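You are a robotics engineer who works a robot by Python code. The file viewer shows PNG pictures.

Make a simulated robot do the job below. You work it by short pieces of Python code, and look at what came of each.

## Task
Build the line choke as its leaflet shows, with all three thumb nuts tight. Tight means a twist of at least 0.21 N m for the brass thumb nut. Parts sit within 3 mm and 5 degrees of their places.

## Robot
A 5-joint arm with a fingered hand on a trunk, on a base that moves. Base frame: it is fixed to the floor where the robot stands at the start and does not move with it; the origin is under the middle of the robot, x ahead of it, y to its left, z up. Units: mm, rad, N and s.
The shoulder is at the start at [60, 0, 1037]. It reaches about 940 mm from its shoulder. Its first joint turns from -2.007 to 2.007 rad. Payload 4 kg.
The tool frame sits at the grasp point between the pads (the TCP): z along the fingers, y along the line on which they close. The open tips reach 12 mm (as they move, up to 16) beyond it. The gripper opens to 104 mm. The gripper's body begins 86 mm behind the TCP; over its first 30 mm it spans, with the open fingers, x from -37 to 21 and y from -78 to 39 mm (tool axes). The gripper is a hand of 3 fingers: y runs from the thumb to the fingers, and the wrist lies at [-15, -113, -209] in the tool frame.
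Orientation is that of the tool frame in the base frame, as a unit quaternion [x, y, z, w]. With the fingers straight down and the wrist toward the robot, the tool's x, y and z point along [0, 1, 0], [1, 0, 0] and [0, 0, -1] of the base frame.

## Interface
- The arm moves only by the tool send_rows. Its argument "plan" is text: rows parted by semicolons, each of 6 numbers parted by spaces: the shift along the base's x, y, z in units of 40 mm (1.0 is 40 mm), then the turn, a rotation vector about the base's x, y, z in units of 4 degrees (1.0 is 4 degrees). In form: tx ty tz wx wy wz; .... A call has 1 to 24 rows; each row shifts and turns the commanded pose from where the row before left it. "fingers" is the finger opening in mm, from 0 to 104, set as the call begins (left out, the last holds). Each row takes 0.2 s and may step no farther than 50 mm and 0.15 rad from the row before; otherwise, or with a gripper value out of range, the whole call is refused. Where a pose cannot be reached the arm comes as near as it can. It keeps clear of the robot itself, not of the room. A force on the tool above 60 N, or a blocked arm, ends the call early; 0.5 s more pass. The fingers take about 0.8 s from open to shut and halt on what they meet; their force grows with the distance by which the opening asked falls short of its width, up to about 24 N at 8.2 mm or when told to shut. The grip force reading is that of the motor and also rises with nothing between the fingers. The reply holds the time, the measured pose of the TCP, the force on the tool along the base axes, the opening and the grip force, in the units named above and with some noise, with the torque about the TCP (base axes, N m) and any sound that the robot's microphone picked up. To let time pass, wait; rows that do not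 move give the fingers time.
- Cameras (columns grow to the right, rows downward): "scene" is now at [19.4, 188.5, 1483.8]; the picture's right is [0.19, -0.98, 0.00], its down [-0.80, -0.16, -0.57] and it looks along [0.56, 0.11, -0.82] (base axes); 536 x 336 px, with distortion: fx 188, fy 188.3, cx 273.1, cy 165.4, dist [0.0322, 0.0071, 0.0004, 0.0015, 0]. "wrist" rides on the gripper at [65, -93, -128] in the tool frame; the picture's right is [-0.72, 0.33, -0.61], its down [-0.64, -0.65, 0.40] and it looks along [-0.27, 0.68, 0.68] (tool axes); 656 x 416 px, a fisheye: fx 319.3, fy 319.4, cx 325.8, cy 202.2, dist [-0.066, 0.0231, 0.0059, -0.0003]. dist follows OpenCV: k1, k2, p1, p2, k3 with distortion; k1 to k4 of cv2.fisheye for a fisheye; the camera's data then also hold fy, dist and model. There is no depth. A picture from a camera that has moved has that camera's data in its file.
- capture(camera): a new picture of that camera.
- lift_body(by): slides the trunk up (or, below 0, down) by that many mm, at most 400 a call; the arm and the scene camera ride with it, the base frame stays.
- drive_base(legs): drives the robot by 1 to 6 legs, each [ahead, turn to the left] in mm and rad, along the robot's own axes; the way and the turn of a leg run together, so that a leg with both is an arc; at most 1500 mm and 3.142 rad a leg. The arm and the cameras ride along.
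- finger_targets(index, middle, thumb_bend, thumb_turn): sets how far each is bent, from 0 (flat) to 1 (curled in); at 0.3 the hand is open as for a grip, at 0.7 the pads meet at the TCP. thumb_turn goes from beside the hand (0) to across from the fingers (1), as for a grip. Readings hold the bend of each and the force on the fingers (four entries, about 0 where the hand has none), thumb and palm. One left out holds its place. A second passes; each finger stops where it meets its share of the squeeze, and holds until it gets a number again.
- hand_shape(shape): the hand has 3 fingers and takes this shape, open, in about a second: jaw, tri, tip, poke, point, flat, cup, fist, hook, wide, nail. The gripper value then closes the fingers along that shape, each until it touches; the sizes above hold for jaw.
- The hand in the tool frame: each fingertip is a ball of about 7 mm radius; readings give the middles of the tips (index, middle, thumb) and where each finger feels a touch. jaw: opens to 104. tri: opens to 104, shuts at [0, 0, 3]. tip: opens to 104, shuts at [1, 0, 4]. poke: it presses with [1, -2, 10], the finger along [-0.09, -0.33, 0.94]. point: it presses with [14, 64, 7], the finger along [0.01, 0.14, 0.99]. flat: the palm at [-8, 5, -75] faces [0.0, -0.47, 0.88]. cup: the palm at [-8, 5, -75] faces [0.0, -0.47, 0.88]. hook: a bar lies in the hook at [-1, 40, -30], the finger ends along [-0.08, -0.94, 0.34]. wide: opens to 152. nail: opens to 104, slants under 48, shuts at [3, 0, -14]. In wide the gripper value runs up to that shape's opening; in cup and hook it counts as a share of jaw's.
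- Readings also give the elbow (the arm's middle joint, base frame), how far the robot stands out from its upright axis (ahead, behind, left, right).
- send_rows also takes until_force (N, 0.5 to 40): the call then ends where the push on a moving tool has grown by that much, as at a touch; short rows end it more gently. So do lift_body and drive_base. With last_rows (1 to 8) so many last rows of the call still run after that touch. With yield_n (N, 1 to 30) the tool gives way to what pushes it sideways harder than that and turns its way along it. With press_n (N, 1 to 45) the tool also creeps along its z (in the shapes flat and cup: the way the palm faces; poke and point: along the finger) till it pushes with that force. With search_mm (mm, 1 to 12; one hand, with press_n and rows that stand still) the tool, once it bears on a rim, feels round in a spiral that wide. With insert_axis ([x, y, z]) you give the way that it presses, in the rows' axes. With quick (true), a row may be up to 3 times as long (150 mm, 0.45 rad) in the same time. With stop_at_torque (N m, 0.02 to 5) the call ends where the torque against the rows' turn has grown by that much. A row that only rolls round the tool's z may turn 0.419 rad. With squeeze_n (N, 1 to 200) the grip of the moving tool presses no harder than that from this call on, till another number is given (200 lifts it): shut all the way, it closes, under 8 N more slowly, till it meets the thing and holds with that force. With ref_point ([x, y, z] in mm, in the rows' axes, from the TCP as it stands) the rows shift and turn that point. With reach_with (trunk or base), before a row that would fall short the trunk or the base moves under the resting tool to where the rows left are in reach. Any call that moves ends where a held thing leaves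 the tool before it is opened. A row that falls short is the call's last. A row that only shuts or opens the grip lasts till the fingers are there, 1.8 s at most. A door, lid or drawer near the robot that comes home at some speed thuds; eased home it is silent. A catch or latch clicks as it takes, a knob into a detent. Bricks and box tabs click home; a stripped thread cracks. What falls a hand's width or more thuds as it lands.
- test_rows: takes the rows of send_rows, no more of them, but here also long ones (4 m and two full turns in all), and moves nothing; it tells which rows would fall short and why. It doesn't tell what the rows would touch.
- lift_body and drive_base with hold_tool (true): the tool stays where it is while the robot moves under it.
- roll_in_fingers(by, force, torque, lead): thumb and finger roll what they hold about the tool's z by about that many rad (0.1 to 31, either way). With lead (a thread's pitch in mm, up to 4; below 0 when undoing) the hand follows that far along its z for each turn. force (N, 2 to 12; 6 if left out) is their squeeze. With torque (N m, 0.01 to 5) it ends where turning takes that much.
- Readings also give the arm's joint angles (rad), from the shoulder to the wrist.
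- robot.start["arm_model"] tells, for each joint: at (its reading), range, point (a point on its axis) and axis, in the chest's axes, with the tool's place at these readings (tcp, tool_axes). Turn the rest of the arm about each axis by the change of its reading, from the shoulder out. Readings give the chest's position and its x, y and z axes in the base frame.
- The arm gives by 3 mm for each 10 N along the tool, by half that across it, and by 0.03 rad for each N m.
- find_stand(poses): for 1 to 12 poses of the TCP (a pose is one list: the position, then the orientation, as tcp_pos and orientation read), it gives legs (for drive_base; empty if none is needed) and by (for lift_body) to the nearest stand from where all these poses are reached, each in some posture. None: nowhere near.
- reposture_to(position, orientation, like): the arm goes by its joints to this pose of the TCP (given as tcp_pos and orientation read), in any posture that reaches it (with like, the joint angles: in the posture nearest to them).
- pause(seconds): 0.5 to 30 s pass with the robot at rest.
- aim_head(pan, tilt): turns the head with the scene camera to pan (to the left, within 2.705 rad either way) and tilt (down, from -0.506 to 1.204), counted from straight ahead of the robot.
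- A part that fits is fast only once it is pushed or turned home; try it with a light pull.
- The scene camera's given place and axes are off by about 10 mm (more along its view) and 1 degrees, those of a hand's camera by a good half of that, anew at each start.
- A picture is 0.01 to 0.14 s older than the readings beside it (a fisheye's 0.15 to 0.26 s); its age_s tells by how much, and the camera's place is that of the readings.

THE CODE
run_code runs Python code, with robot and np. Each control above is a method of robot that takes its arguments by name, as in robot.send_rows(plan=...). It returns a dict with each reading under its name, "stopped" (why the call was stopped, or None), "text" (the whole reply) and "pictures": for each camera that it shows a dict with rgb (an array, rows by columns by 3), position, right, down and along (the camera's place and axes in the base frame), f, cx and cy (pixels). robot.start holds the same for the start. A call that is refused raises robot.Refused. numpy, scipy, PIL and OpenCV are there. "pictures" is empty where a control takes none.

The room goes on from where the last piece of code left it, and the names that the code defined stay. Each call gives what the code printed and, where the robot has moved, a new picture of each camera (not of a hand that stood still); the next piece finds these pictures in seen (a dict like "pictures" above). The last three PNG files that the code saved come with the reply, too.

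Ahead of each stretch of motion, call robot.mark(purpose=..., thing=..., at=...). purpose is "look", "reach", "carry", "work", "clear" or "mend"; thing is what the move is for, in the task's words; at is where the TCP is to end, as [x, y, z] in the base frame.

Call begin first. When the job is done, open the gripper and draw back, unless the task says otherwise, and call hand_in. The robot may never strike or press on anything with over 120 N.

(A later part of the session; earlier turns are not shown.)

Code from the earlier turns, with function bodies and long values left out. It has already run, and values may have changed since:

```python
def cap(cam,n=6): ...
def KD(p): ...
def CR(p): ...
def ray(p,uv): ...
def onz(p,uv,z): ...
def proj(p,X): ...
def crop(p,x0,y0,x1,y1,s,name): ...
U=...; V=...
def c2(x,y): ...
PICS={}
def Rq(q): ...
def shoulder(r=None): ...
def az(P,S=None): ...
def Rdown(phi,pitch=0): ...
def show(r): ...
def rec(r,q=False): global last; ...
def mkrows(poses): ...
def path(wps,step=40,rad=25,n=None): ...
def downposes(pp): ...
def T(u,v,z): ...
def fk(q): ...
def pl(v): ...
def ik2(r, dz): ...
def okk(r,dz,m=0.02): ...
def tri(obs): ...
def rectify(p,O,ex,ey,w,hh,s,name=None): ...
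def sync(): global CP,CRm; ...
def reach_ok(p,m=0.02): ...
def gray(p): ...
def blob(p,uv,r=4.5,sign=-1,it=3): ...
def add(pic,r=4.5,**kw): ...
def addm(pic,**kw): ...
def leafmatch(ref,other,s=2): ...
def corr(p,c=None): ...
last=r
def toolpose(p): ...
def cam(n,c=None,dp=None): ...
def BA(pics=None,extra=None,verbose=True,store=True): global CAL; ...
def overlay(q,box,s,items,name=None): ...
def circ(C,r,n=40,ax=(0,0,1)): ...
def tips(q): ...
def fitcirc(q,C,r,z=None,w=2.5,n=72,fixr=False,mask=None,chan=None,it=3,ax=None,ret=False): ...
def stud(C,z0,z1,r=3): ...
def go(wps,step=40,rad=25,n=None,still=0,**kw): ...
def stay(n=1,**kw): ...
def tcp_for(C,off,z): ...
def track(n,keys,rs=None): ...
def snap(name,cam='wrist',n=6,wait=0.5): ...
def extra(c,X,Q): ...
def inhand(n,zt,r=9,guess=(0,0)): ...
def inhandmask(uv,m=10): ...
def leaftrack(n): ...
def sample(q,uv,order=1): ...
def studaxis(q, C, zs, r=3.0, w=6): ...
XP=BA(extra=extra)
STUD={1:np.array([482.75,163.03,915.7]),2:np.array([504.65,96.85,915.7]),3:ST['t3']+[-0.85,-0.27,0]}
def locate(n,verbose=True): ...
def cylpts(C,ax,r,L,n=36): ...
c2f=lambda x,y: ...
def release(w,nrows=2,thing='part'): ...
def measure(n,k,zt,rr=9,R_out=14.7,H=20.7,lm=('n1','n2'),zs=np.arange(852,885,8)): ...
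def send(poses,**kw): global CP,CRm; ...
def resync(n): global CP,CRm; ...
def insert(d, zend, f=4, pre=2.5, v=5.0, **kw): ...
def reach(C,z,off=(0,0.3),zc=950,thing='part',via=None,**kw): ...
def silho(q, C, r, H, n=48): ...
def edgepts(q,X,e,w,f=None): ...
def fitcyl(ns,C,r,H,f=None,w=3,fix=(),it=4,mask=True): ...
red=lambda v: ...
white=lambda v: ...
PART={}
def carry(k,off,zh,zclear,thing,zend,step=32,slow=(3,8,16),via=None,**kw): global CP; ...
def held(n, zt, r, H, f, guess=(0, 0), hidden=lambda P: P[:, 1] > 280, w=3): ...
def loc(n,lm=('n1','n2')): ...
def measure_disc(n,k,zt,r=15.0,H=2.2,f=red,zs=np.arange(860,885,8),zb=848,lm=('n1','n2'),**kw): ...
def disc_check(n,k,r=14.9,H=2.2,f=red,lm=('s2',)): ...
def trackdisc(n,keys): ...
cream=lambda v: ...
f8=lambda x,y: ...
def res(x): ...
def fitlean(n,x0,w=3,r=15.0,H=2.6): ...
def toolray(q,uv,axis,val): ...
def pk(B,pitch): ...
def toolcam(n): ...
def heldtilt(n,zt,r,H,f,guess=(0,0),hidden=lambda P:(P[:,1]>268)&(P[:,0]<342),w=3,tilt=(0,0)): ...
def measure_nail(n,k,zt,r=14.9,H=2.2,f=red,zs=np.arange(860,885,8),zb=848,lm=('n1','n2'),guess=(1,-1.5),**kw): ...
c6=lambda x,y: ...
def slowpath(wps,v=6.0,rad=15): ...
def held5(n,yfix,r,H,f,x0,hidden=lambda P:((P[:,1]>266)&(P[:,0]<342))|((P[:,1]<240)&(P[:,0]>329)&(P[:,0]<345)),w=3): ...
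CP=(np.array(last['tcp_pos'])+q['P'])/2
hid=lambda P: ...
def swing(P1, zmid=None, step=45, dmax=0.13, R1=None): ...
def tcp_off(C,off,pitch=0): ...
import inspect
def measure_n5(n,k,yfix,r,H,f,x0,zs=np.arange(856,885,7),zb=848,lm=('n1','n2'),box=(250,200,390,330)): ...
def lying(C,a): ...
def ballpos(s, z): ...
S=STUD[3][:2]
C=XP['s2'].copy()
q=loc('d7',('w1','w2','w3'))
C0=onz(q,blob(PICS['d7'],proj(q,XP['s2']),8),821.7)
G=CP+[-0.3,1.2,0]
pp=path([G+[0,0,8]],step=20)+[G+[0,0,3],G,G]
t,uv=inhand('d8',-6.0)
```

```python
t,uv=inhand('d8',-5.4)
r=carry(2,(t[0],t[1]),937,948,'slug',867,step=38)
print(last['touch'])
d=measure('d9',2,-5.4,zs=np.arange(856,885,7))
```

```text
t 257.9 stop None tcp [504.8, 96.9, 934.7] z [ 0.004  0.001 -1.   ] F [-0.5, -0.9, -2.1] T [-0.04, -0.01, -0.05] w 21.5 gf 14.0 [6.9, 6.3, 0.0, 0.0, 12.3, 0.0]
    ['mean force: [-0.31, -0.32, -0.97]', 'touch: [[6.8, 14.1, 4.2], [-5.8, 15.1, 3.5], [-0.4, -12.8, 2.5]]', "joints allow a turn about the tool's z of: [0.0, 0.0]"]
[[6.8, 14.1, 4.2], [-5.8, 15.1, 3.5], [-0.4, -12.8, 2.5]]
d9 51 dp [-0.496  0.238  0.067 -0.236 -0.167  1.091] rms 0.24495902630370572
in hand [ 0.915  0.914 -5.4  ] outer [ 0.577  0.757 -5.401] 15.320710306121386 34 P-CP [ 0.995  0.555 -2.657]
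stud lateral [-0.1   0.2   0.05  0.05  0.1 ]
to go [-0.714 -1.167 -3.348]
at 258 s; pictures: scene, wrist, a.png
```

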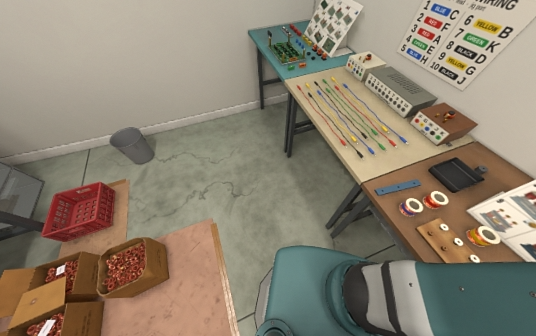

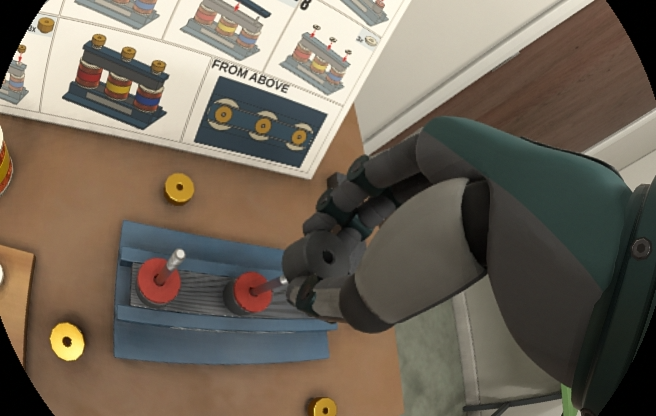

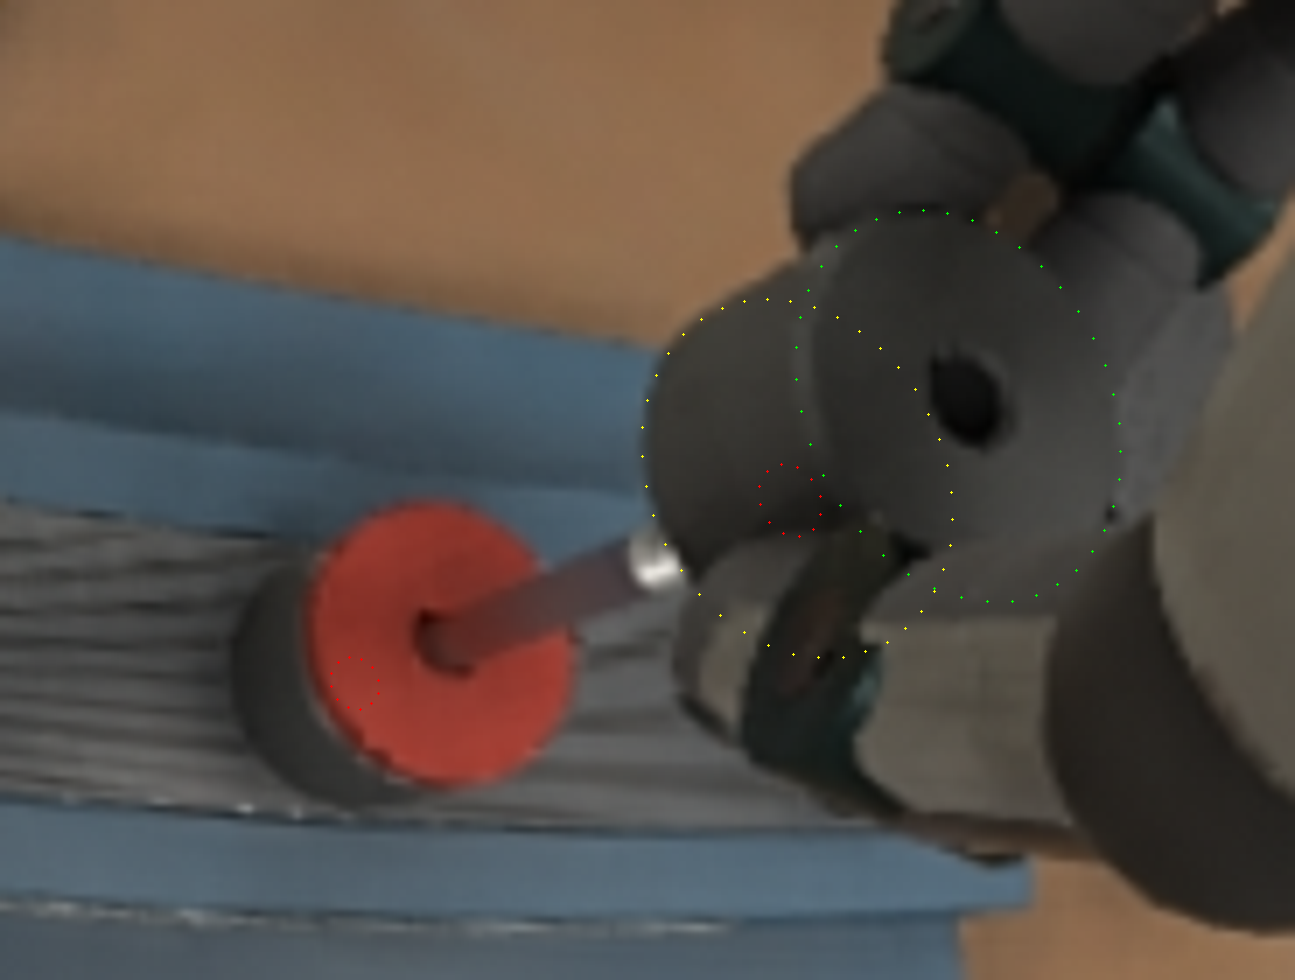

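```python
r=insert(d*[0.8,0.8,1],865.5,f=6,pre=2.0,v=6.0)
print(last['touch'])
snap('e0'); crop(PICS['e0'],240,210,380,330,6,'b.png')
```

```text
t 261.9 stop stopped in row 15: the force on the tool changed by as much as was asked; the commanded pose now lies on the row's line, as far along as the tool got tcp [503.9, 96.4, 867.2] z [ 0.004  0.001 -1.   ] F [0.8, 0.4, 0.0] T [0.0, -0.02, 0.01] w 21.9 gf 14.0 [8.1, 7.5, 0.0, 0.0, 12.4, 0.0]
    ['touch: [[7.1, 14.4, 4.3], [-6.3, 14.9, 3.9], [0.5, -12.0, 3.6]]', "joints allow a turn about the tool's z of: [0.0, 0.0]", "stopped in row 15: the force on the tool changed by as much as was asked; the commanded pose now lies on the row's line, as far along as the tool got"]
[[7.1, 14.4, 4.3], [-6.3, 14.9, 3.9], [0.5, -12.0, 3.6]]
at 262 s; pictures: scene, wrist, b.png
```

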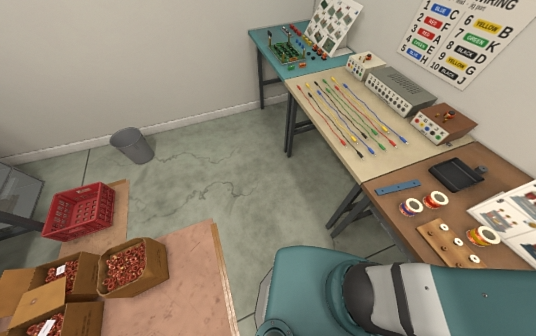

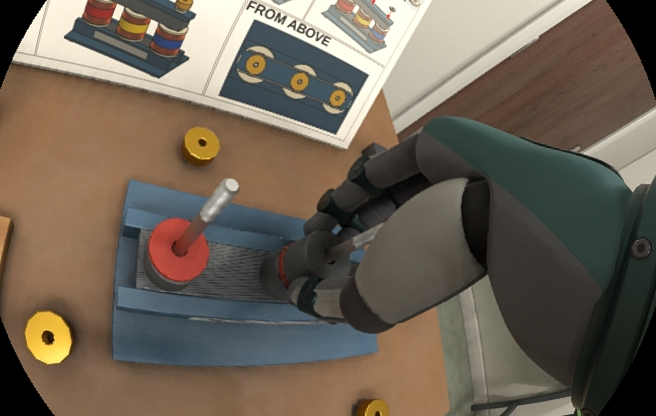

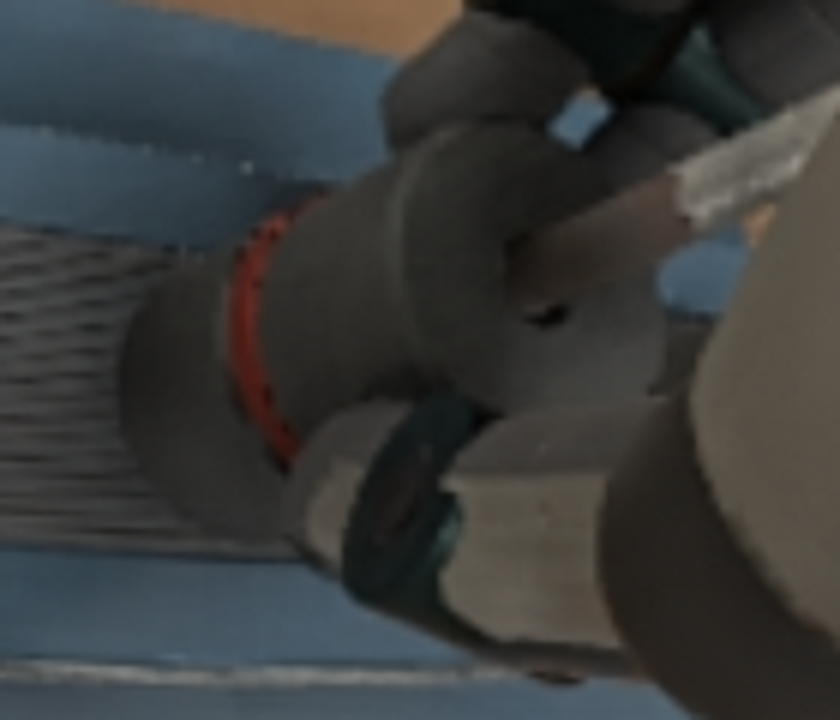

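```python
S=PART['sf'][:3]
for n,f in (('d7','a.png'),('d8','b.png')):
    q=cam(n)
    overlay(q,(140,0,380,165),5,[(circ(S,14.7),(0,255,0)),(circ(S-[0,0,21],14.7),(255,255,0))],f)
print([ (k,np.round(cam(k)['P'])) for k in PICS if 'tp' in PICS[k] and PICS[k]['rgb'].shape[1]==656 and cam(k)['P'][1]>330])
```

```text
[('I0', array([347., 359., 837.])), ('I1', array([344., 361., 825.])), ('I2', array([345., 362., 823.])), ('I3', array([345., 361., 849.])), ('I4', array([345., 361., 848.])), ('d7', array([476., 416., 865.])), ('d8', array([476., 417., 816.]))]
at 262 s; pictures: a.png, b.png
```

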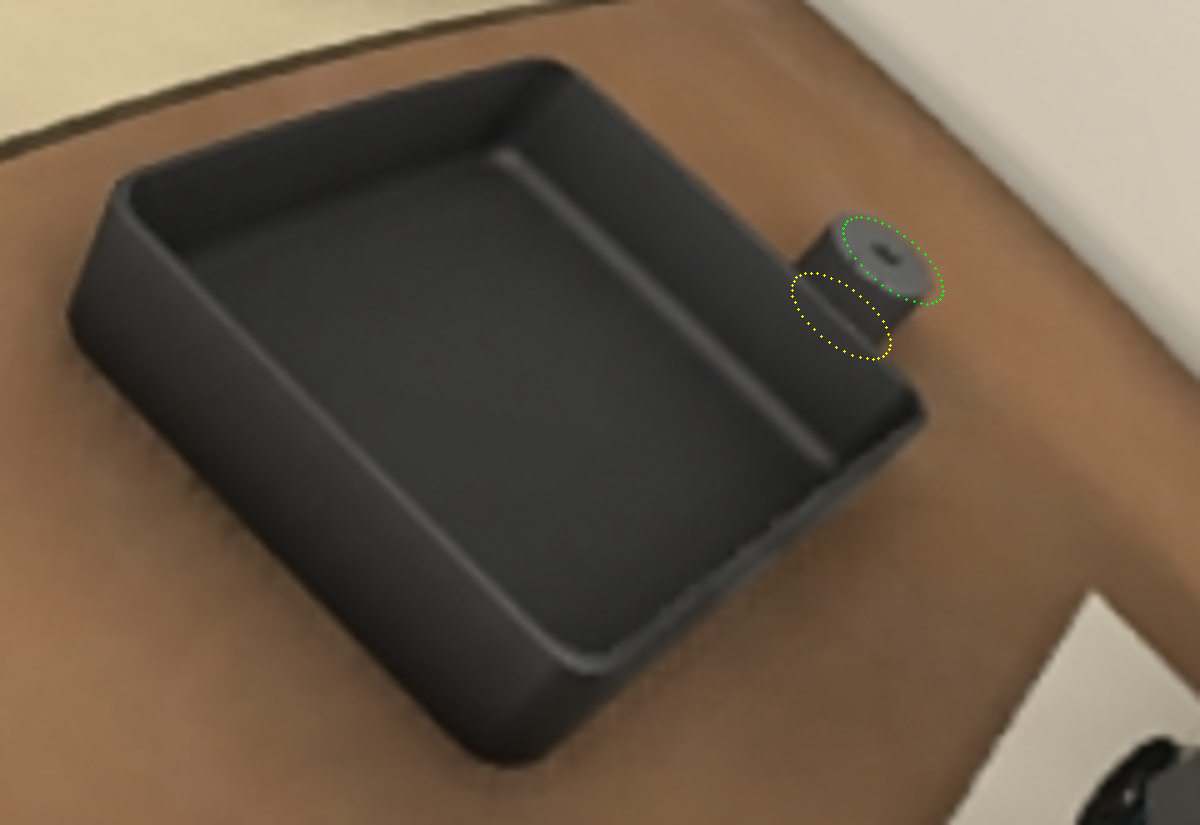

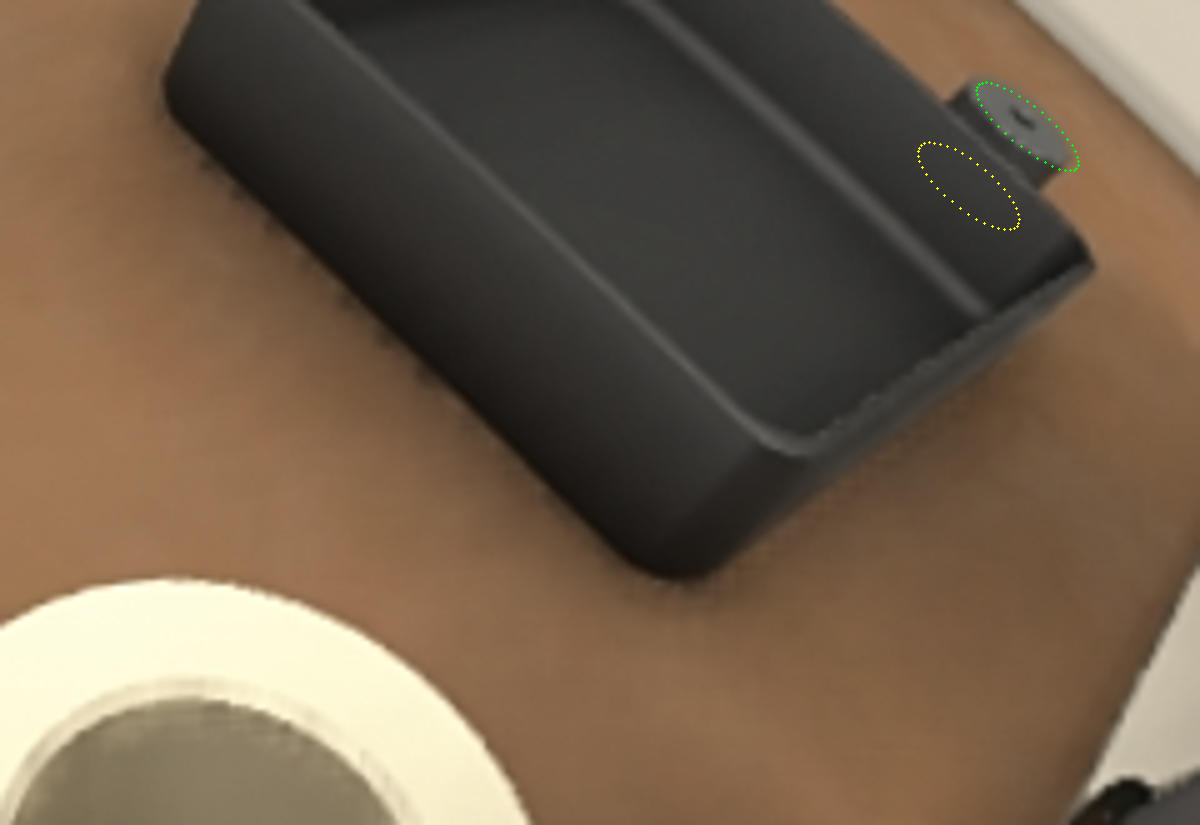

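```python
q7,q8=cam('d7'),cam('d8')
px=lambda x,y:np.array([140+x/5-0.4,y/5-0.4])
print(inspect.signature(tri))
def tri2(qs,uvs):
    A=np.zeros((3,3)); b=np.zeros(3)
    for q,uv in zip(qs,uvs):
        d=ray(q,np.array(uv,float)); d=d/np.linalg.norm(d); M=np.eye(3)-np.outer(d,d); A+=M; b+=M@q['position']
    return np.linalg.solve(A,b)
uvt=lambda P:np.round([P[:2]@U[:2],P[:2]@V[:2],P[2]],1)
for a,b in (((925,412),(1095,262)),((590,665),(798,447)),((886,252),(1022,117))):
    P=tri2([q7,q8],[px(*a),px(*b)]); print(P,uvt(P))
for z in (828,831):
    print([uvt(onz(q7,px(*a),z)) for a in ((925,412),(800,270),(560,65),(590,672),(120,190))])
print(uvt(onz(q7,px(886,252),821.7)),uvt(onz(q8,px(1022,117),821.7)))
```

```text
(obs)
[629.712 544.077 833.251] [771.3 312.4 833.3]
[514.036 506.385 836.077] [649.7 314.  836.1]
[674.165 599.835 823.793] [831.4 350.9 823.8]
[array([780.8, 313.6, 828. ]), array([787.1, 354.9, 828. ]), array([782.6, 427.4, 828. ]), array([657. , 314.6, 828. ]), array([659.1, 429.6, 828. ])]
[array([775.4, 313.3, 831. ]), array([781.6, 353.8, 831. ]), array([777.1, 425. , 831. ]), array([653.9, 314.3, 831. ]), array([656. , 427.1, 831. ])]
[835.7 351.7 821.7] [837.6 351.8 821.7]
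at 262 s; pictures: none, as the robot has not moved
```

```python
r=release(43,2,'slug')
C=T(836,351.7,821.7); G=tcp_for(C,(0,0.3),815.7); print(C,G,np.hypot(*(G-shoulder())[:2]))
robot.mark(purpose='reach',thing='slug',at=list(G))
pp=path([[CP[0],CP[1],946],T(530,150,950),T(620,300,950),[G[0]-12,G[1]-7,915],G+[0,0,55]],step=46,rad=40)
print(len(pp),[reach_ok(p,0.005) for p in pp],reach_ok(G,0.005)); assert all(reach_ok(p,0.005) for p in pp)
r=send(downposes(pp))
p=snap('e1'); q=cam('e1')
C0=onz(q,blob(PICS['e1'],proj(q,C),8),821.7); print(C0,C,q['P']-CP)
overlay(q,(200,200,380,340),6,[(circ(np.r_[C[:2],821.7],14.7),(0,255,0)),(circ(np.r_[C[:2],801],14.7),(255,255,0))],'a.png')
```

```text
t 263.2 stop None tcp [502.9, 95.8, 868.5] z [ 0.004  0.001 -1.   ] F [0.2, -0.4, 0.7] T [0.02, -0.03, 0.02] w 43.4 gf 0.1 [0.1, 0.0, 0.0, 0.1, 0.1, 0.0]
    ['mean force: [0.87, -0.06, 0.11]', "joints allow a turn about the tool's z of: [0.0, 0.0]"]
[678.297 602.081 821.7  ] [678.037 601.933 815.7  ] 787.9934315001005
17 [True, True, True, True, True, True, True, True, True, True, True, True, True, True, True, True, True] True
t 267.0 stop None tcp [678.5, 602.0, 871.1] z [ 0.002 -0.001 -1.   ] F [0.7, 0.2, -1.0] T [-0.01, -0.01, -0.02] w 43.4 gf 0.0 [0.0, 0.0, 0.0, 0.0, 0.0, 0.0]
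    ["joints allow a turn about the tool's z of: [0.0, 0.0]"]
[677.157 604.047 821.7  ] [678.297 602.081 821.7  ] [-0.125  0.086  0.814]
at 267 s; pictures: scene, wrist, a.png
```

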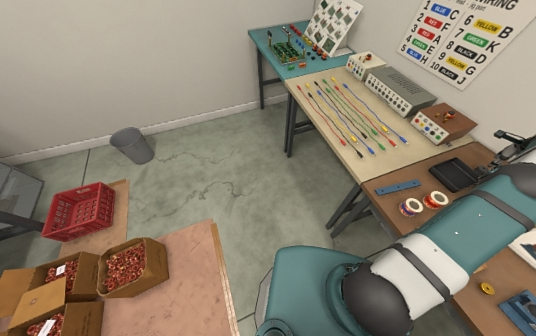

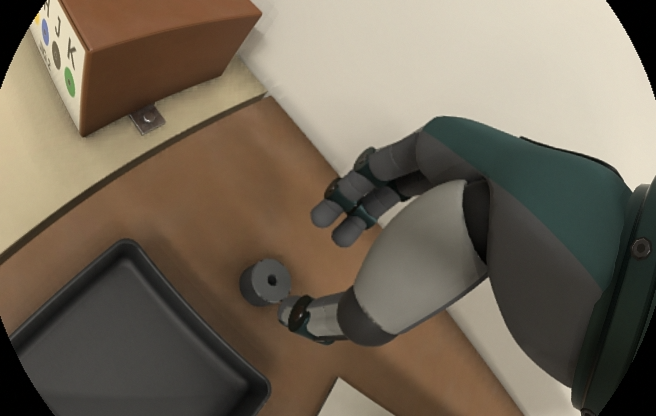

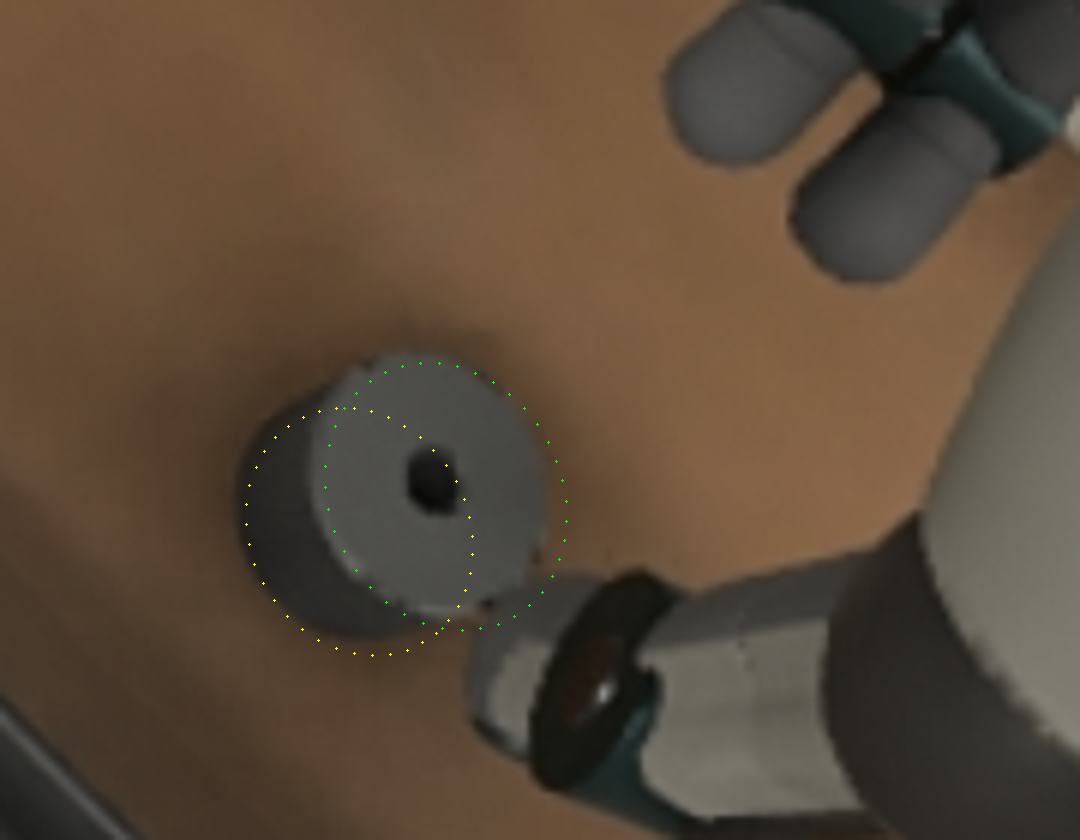

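```python
G=tcp_for(C0,(0,0.3),815.3)
pp=path([G+[0,0,30],G+[0,0,8]],step=20)+[G+[0,0,3],G,G]
r=send(downposes(pp))
snap('e2',wait=0.3); t,uv=inhand('e2',-(821.7-last['tcp_pos'][2])); print(t)
assert 813.5<last['tcp_pos'][2]<817 and np.hypot(t[0],t[1])<2.5 and max(last['finger forces'] if 'finger forces' in last else [0])<1
r=stay(1,fingers=0,squeeze_n=14)
zt=-(821.7-last['tcp_pos'][2])
snap('e3',wait=0.3); t,uv=inhand('e3',zt); print(t)
```

```text
t 268.6 stop None tcp [676.7, 604.6, 815.9] z [ 0.001  0.002 -1.   ] F [-0.5, 0.3, -0.5] T [0.0, 0.0, 0.04] w 43.4 gf 0.0 [0.1, 0.0, 0.0, 0.0, 0.0, 0.2]
    ["joints allow a turn about the tool's z of: [0.0, 0.0]"]
[-1.795  0.419 -5.8  ]
t 270.1 stop None tcp [676.6, 604.3, 816.3] z [ 0.001  0.002 -1.   ] F [0.0, 0.5, -0.4] T [0.01, -0.03, 0.02] w 22.9 gf 8.6 [2.2, 2.5, 0.0, 0.1, 4.8, 0.1]
    ['mean force: [-0.22, 0.0, 0.15]', 'touch: [[6.2, 12.8, 3.6], [-6.9, 15.6, 4.2], [-1.3, -13.5, 3.2]]', "joints allow a turn about the tool's z of: [0.0, 0.0]"]
[-2.592 -0.731 -5.4  ]
at 270 s; pictures: scene, wrist
```

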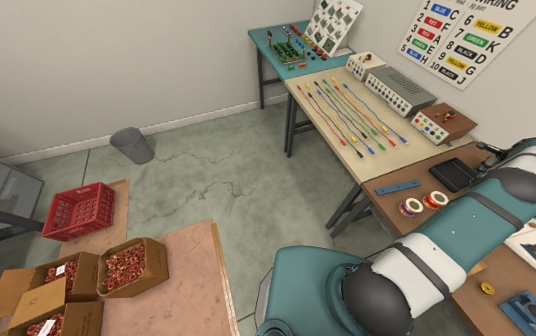

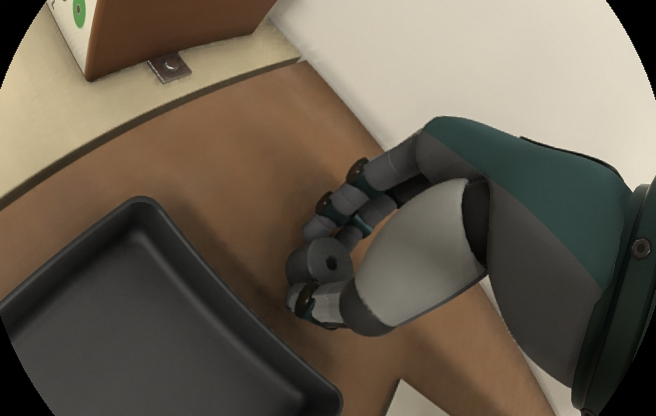

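```python
r=stay(1)
print(last['fingertips'])
snap('e3',wait=0.3); t,uv=inhand('e3',zt,guess=(-2,0)); print(t)
q=cam('e3'); Cm=q['P']+q['R']@t
overlay(q,(260,200,390,320),7,[(circ(Cm,14.7),(0,255,0)),(circ(Cm-[0,0,20.7],14.7),(255,255,0))],'a.png')
```

```text
t 270.5 stop None tcp [676.8, 604.4, 816.2] z [ 0.001  0.002 -1.   ] F [-0.2, 0.2, 0.1] T [-0.01, -0.02, -0.06] w 22.0 gf 9.7 [4.1, 4.9, 0.0, 0.1, 8.3, 0.1]
    ['mean force: [0.18, 0.16, 0.11]', 'touch: [[6.0, 12.4, 4.0], [-6.8, 14.6, 3.8], [-0.4, -13.5, 3.0]]', "joints allow a turn about the tool's z of: [0.0, 0.0]"]
[[8.6, 17.2, 4.2], [-9.3, 18.8, 4.3], [0.2, -18.5, 3.0]]
[-2.89   0.939 -5.4  ]
at 271 s; pictures: scene, wrist, a.png
```

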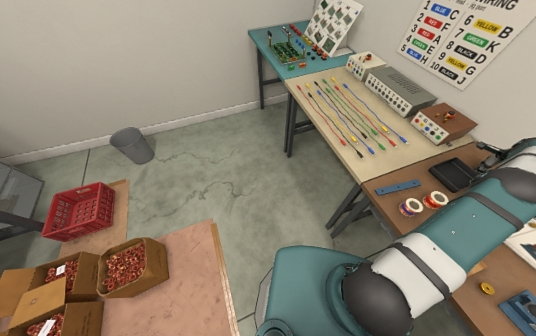

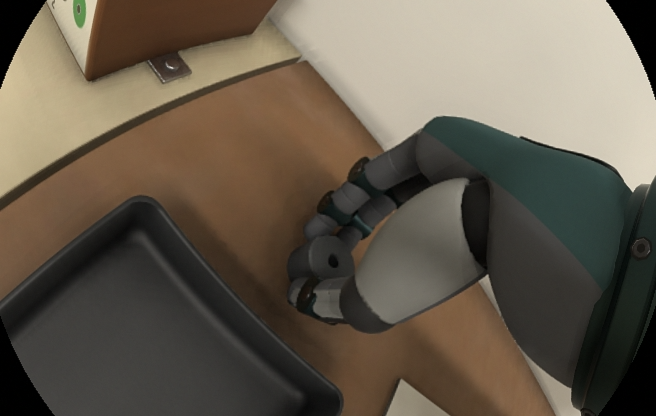

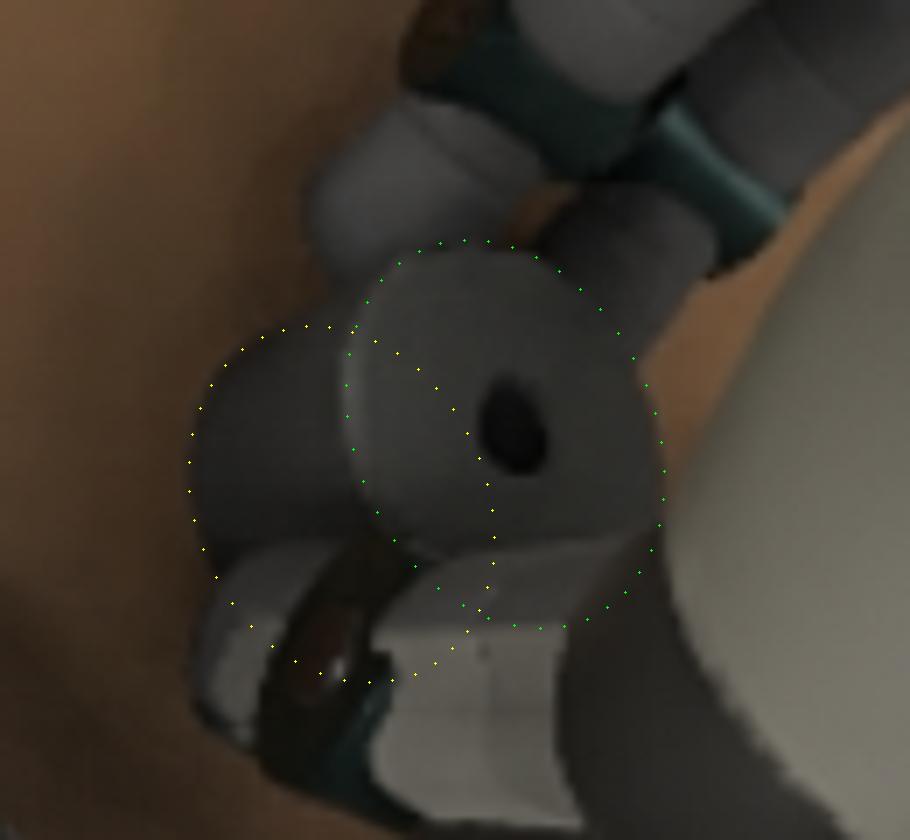

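```python
off=(t[0],t[1]); Gh=tcp_for(STUD[1],off,936)
robot.mark(purpose='carry',thing='slug',at=[Gh[0],Gh[1],867])
P0=CP.copy(); pp=[P0+[0,0,s] for s in (2,6,14)]; CP=pp[-1].copy()
pp+=path([[P0[0]-3,P0[1]-2,900],T(610,295,948),[Gh[0],Gh[1],950],Gh],step=38,rad=35); CP=P0
print(len(pp)); assert all(reach_ok(p,0.005) for p in pp)
r=send(downposes(pp+[Gh]*min(2,24-len(pp))))
print(last['touch'])
d=measure('e4',1,-5.4,zs=np.arange(856,885,7))
```

```text
21
t 275.2 stop None tcp [479.7, 165.5, 935.8] z [ 0.  0. -1.] F [-0.1, -0.9, -1.7] T [0.0, 0.01, 0.02] w 20.2 gf 13.4 [5.1, 8.9, 0.1, 0.0, 12.1, 0.0]
    ['mean force: [-0.39, -0.53, -0.73]', 'touch: [[5.6, 11.4, 4.8], [-7.8, 15.5, 3.9], [-0.9, -11.3, 3.0]]', "joints allow a turn about the tool's z of: [0.0, 0.0]"]
[[5.6, 11.4, 4.8], [-7.8, 15.5, 3.9], [-0.9, -11.3, 3.0]]
e4 95 dp [ 1.704  0.731 -0.028  2.517 -0.193 -1.627] rms 0.18681487423121756
in hand [-4.14   1.447 -5.4  ] outer [-3.763  1.536 -5.4  ] 14.508005394350365 39 P-CP [-0.06  -0.06  -0.185]
stud lateral [ 0.1  -0.05  0.   -0.1  -0.1 ]
to go [-0.4    1.176 -4.818]
at 275 s; pictures: scene, wrist, a.png
```

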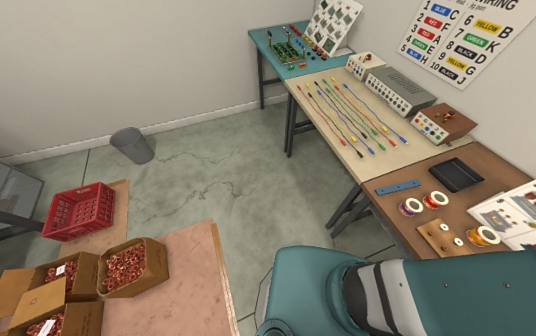

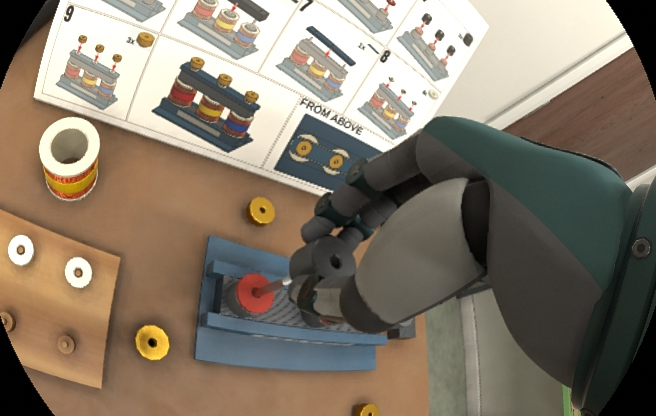

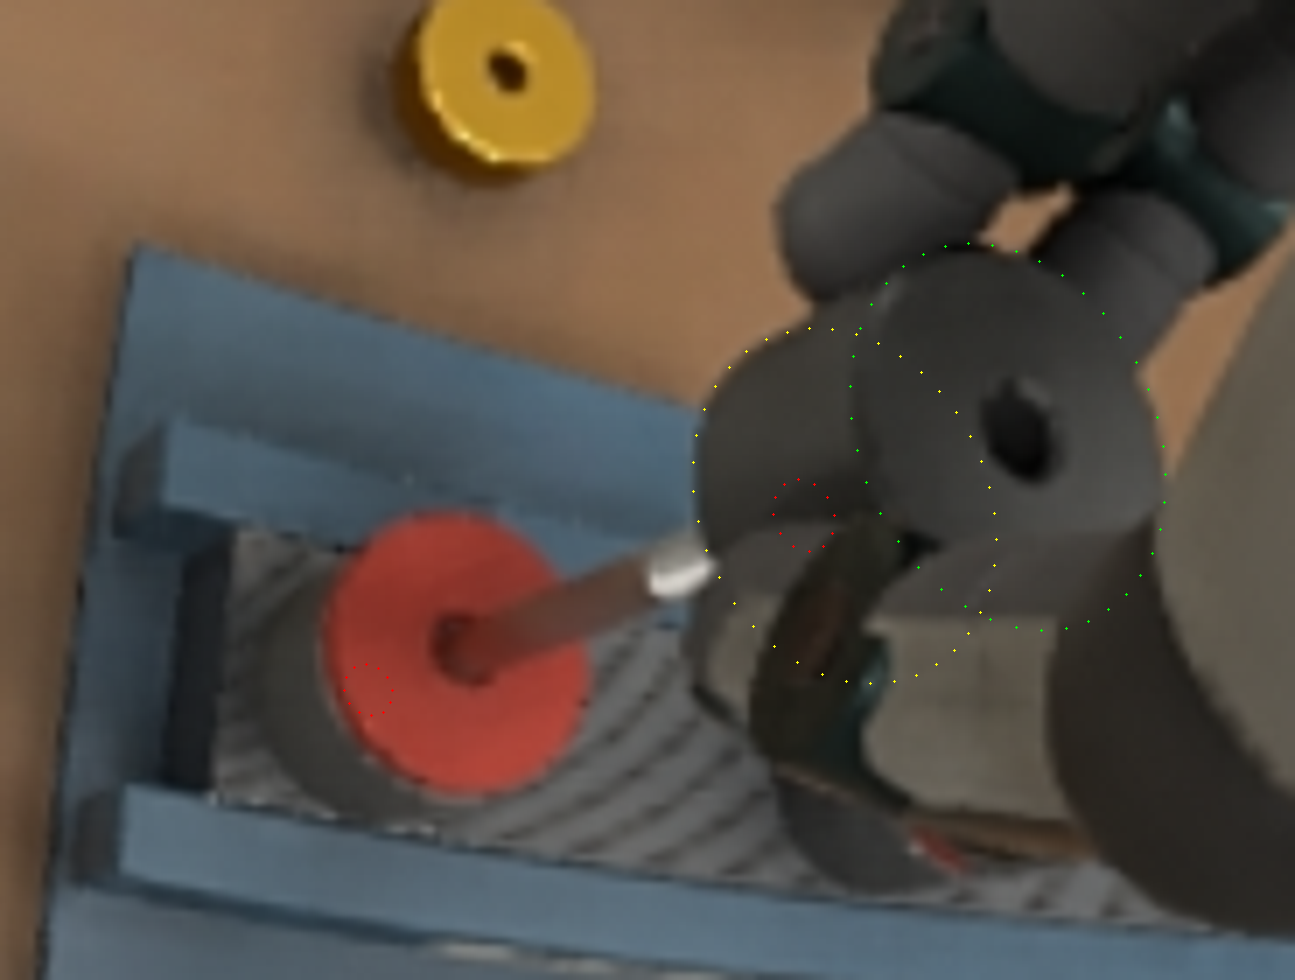

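```python
r=insert(d,864.0,f=6,pre=2.0,v=6.0)
print(last['touch'])
snap('e5'); crop(PICS['e5'],240,210,380,330,6,'b.png')
```

```text
t 279.3 stop stopped in row 14: the force on the tool changed by as much as was asked; the commanded pose now lies on the row's line, as far along as the tool got tcp [482.1, 167.0, 868.2] z [ 0.003 -0.    -1.   ] F [1.5, 0.8, 1.6] T [-0.01, 0.01, 0.0] w 20.4 gf 14.0 [6.6, 9.7, 0.1, 0.0, 11.8, 0.0]
    ['touch: [[4.1, 11.6, 3.4], [-7.7, 15.3, 3.0], [-0.7, -13.0, 3.1]]', "joints allow a turn about the tool's z of: [0.0, 0.0]", "stopped in row 14: the force on the tool changed by as much as was asked; the commanded pose now lies on the row's line, as far along as the tool got"]
[[4.1, 11.6, 3.4], [-7.7, 15.3, 3.0], [-0.7, -13.0, 3.1]]
at 279 s; pictures: scene, wrist, b.png
```

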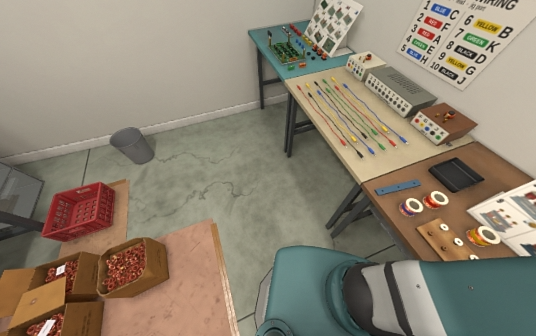

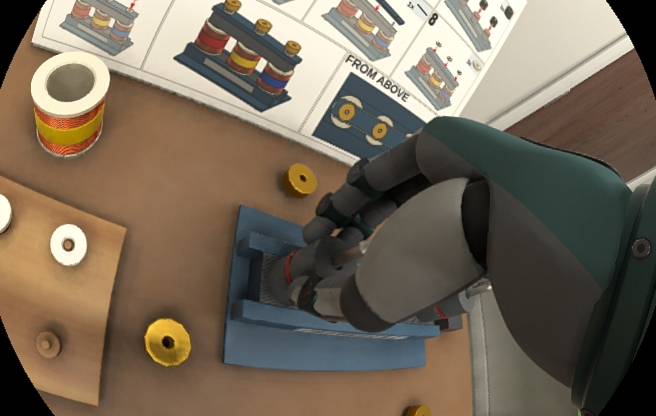

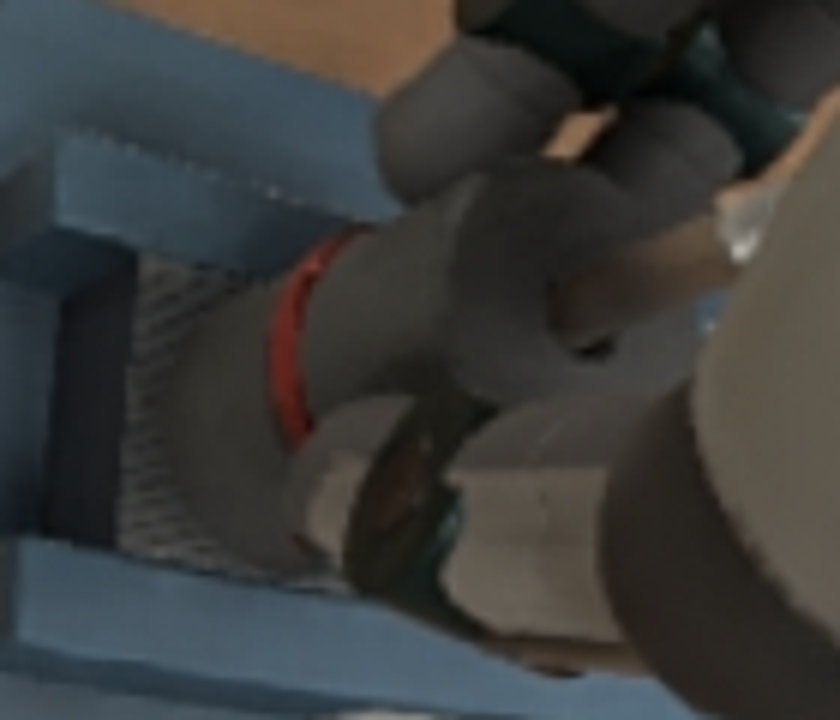

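```python
leaftrack('e5'); track('e5',['n1','n2','w3']); locate('e5')
for k,ns in (('cy',['e4','e5','c5','c4']),('cr',['d7','d8']),('cb',['c4'])):
    for n in ns:
        q=cam(n); C=PART[k][:3].copy(); C[2]=846.2
        C2,r2,inl=fitcirc(q,C,25.7,w=2); C3,r3,inl3=fitcirc(q,C,16.2,w=2)
        print(k,n,C2,round(r2,2),inl,C3,round(r3,2),inl3)
q=cam('d8'); C=np.r_[PART['cr'][:2],846.2]
overlay(q,(95,100,265,290),6,[(circ(C,25.7,80),(0,255,0)),(circ(C,16.2,60),(0,0,255)),(circ(C-[0,0,45.2],25.7,80),(255,255,0)),(circ(C-[0,0,45.2],15.7,80),(0,255,255))],'a.png')
crop(PICS['e5'],15,40,125,170,8,'b.png')
```

```text
e5 55 dp [-0.138 -0.217  0.311  0.125 -1.459  1.905] rms 0.39572470389607256
cy e4 [492.136 344.912 846.2  ] 26.0 69 [491.536 344.279 846.2  ] 15.81 70
cy e5 [492.042 344.911 846.2  ] 25.99 62 [491.23  343.943 846.2  ] 15.76 71
cy c5 [492.598 345.464 846.2  ] 26.06 66 [491.879 344.532 846.2  ] 15.83 71
cy c4 [492.25  344.484 846.2  ] 26.13 49 [490.393 344.409 846.2  ] 15.5 44
cr d7 [417.443 472.76  846.2  ] 25.8 67 [417.131 472.544 846.2  ] 15.62 69
cr d8 [418.006 472.765 846.2  ] 26.08 59 [417.461 472.343 846.2  ] 15.73 67
cb c4 [317.369 449.185 846.2  ] 26.16 39 [317.137 447.845 846.2  ] 15.82 45
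at 279 s; pictures: a.png, b.png
```

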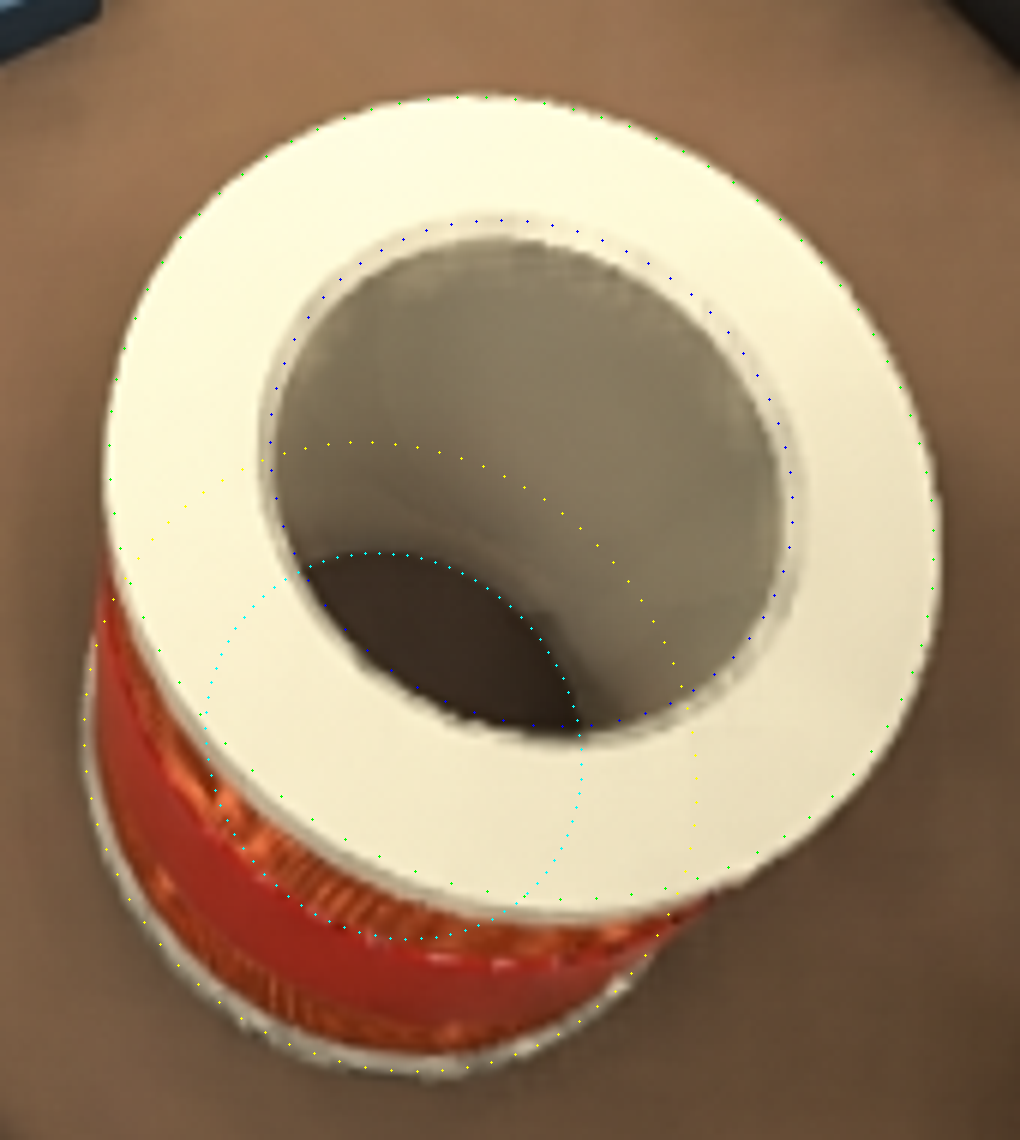

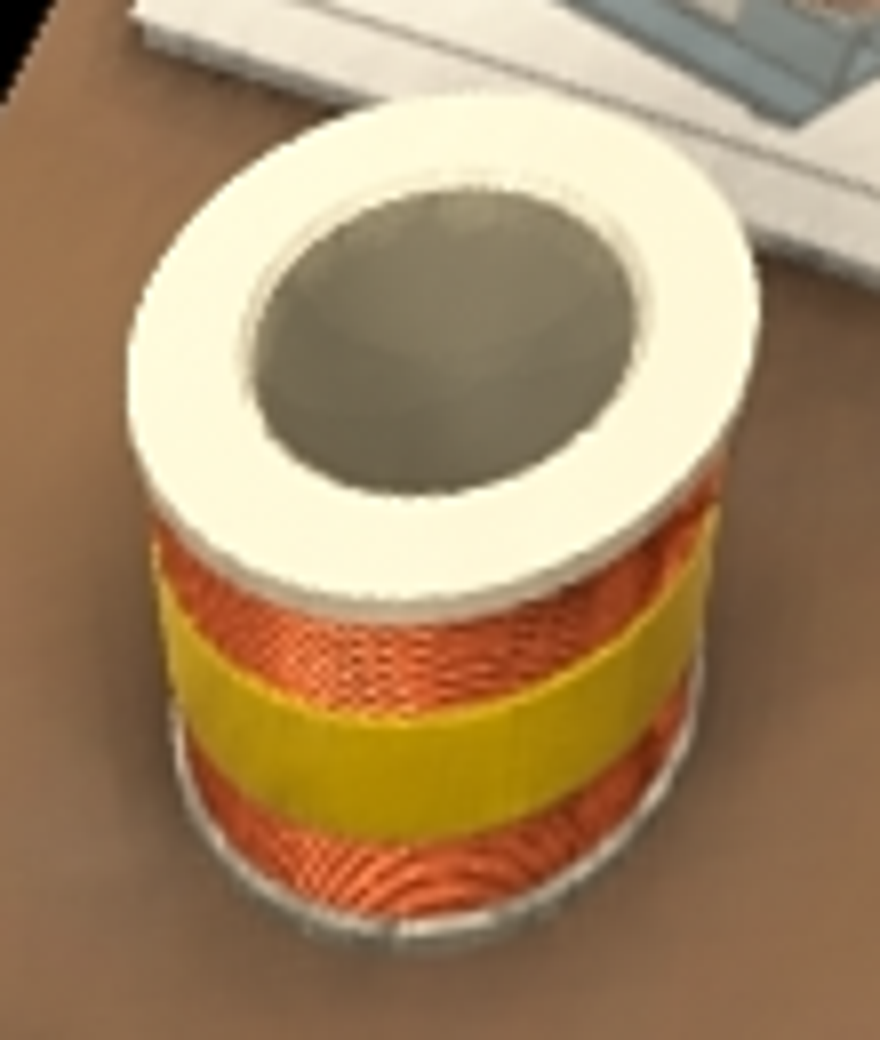

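```python
r=release(45,2,'slug')
C=np.array([492.1,344.9,846.2]); G=tcp_for(C,(0,0.3),832.5)
robot.mark(purpose='reach',thing='yellow coil',at=list(G))
pp=path([[CP[0],CP[1],945],[G[0],G[1]-15,935],G+[0,0,45],G+[0,0,12]],step=40,rad=25)+[G+[0,0,4],G,G]
print(len(pp)); assert all(reach_ok(p,0.005) for p in pp)
r=send(downposes(pp),fingers=70)
q=loc('f0',('w1','w2','w3'))
C2,r2,inl=fitcirc(q,C,25.9,w=2); C3,r3,inl3=fitcirc(q,C,15.8,w=2); print(C2,r2,inl,C3,r3,inl3,(C2-q['P'])@q['R'],q['P']-CP)
overlay(q,(220,170,410,360),5,[(circ(C,25.7,80),(0,255,0)),(circ(C,16.2,60),(0,0,255)),(circ(C-[0,0,45.2],25.7,80),(255,255,0))],'a.png')
```

```text
t 280.6 stop None tcp [481.9, 166.1, 869.6] z [ 0.003 -0.    -1.   ] F [-0.2, 0.2, 0.3] T [0.0, 0.03, 0.0] w 45.4 gf 0.1 [0.0, 0.0, 0.0, 0.1, 0.0, 0.0]
    ['mean force: [0.45, 0.16, 0.33]', "joints allow a turn about the tool's z of: [0.0, 0.0]"]
13
t 283.4 stop None tcp [490.9, 345.1, 831.9] z [ 0.003 -0.002 -1.   ] F [-0.1, 0.3, 0.2] T [0.04, -0.05, 0.0] w 70.0 gf 0.1 [0.0, 0.0, 0.0, 0.0, 0.0, 0.1]
    ["joints allow a turn about the tool's z of: [0.0, 0.0]"]
f0 15 dp [-1.006 -1.457  1.982 -0.452  2.042  2.009] rms 0.39515028530215407
[492.171 344.227 846.2  ] 26.029819684489226 41 [490.893 344.62  846.2  ] 15.847696753969743 55 [  0.684   1.799 -12.211] [-1.187 -1.755  1.491]
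at 283 s; pictures: scene, wrist, a.png
```

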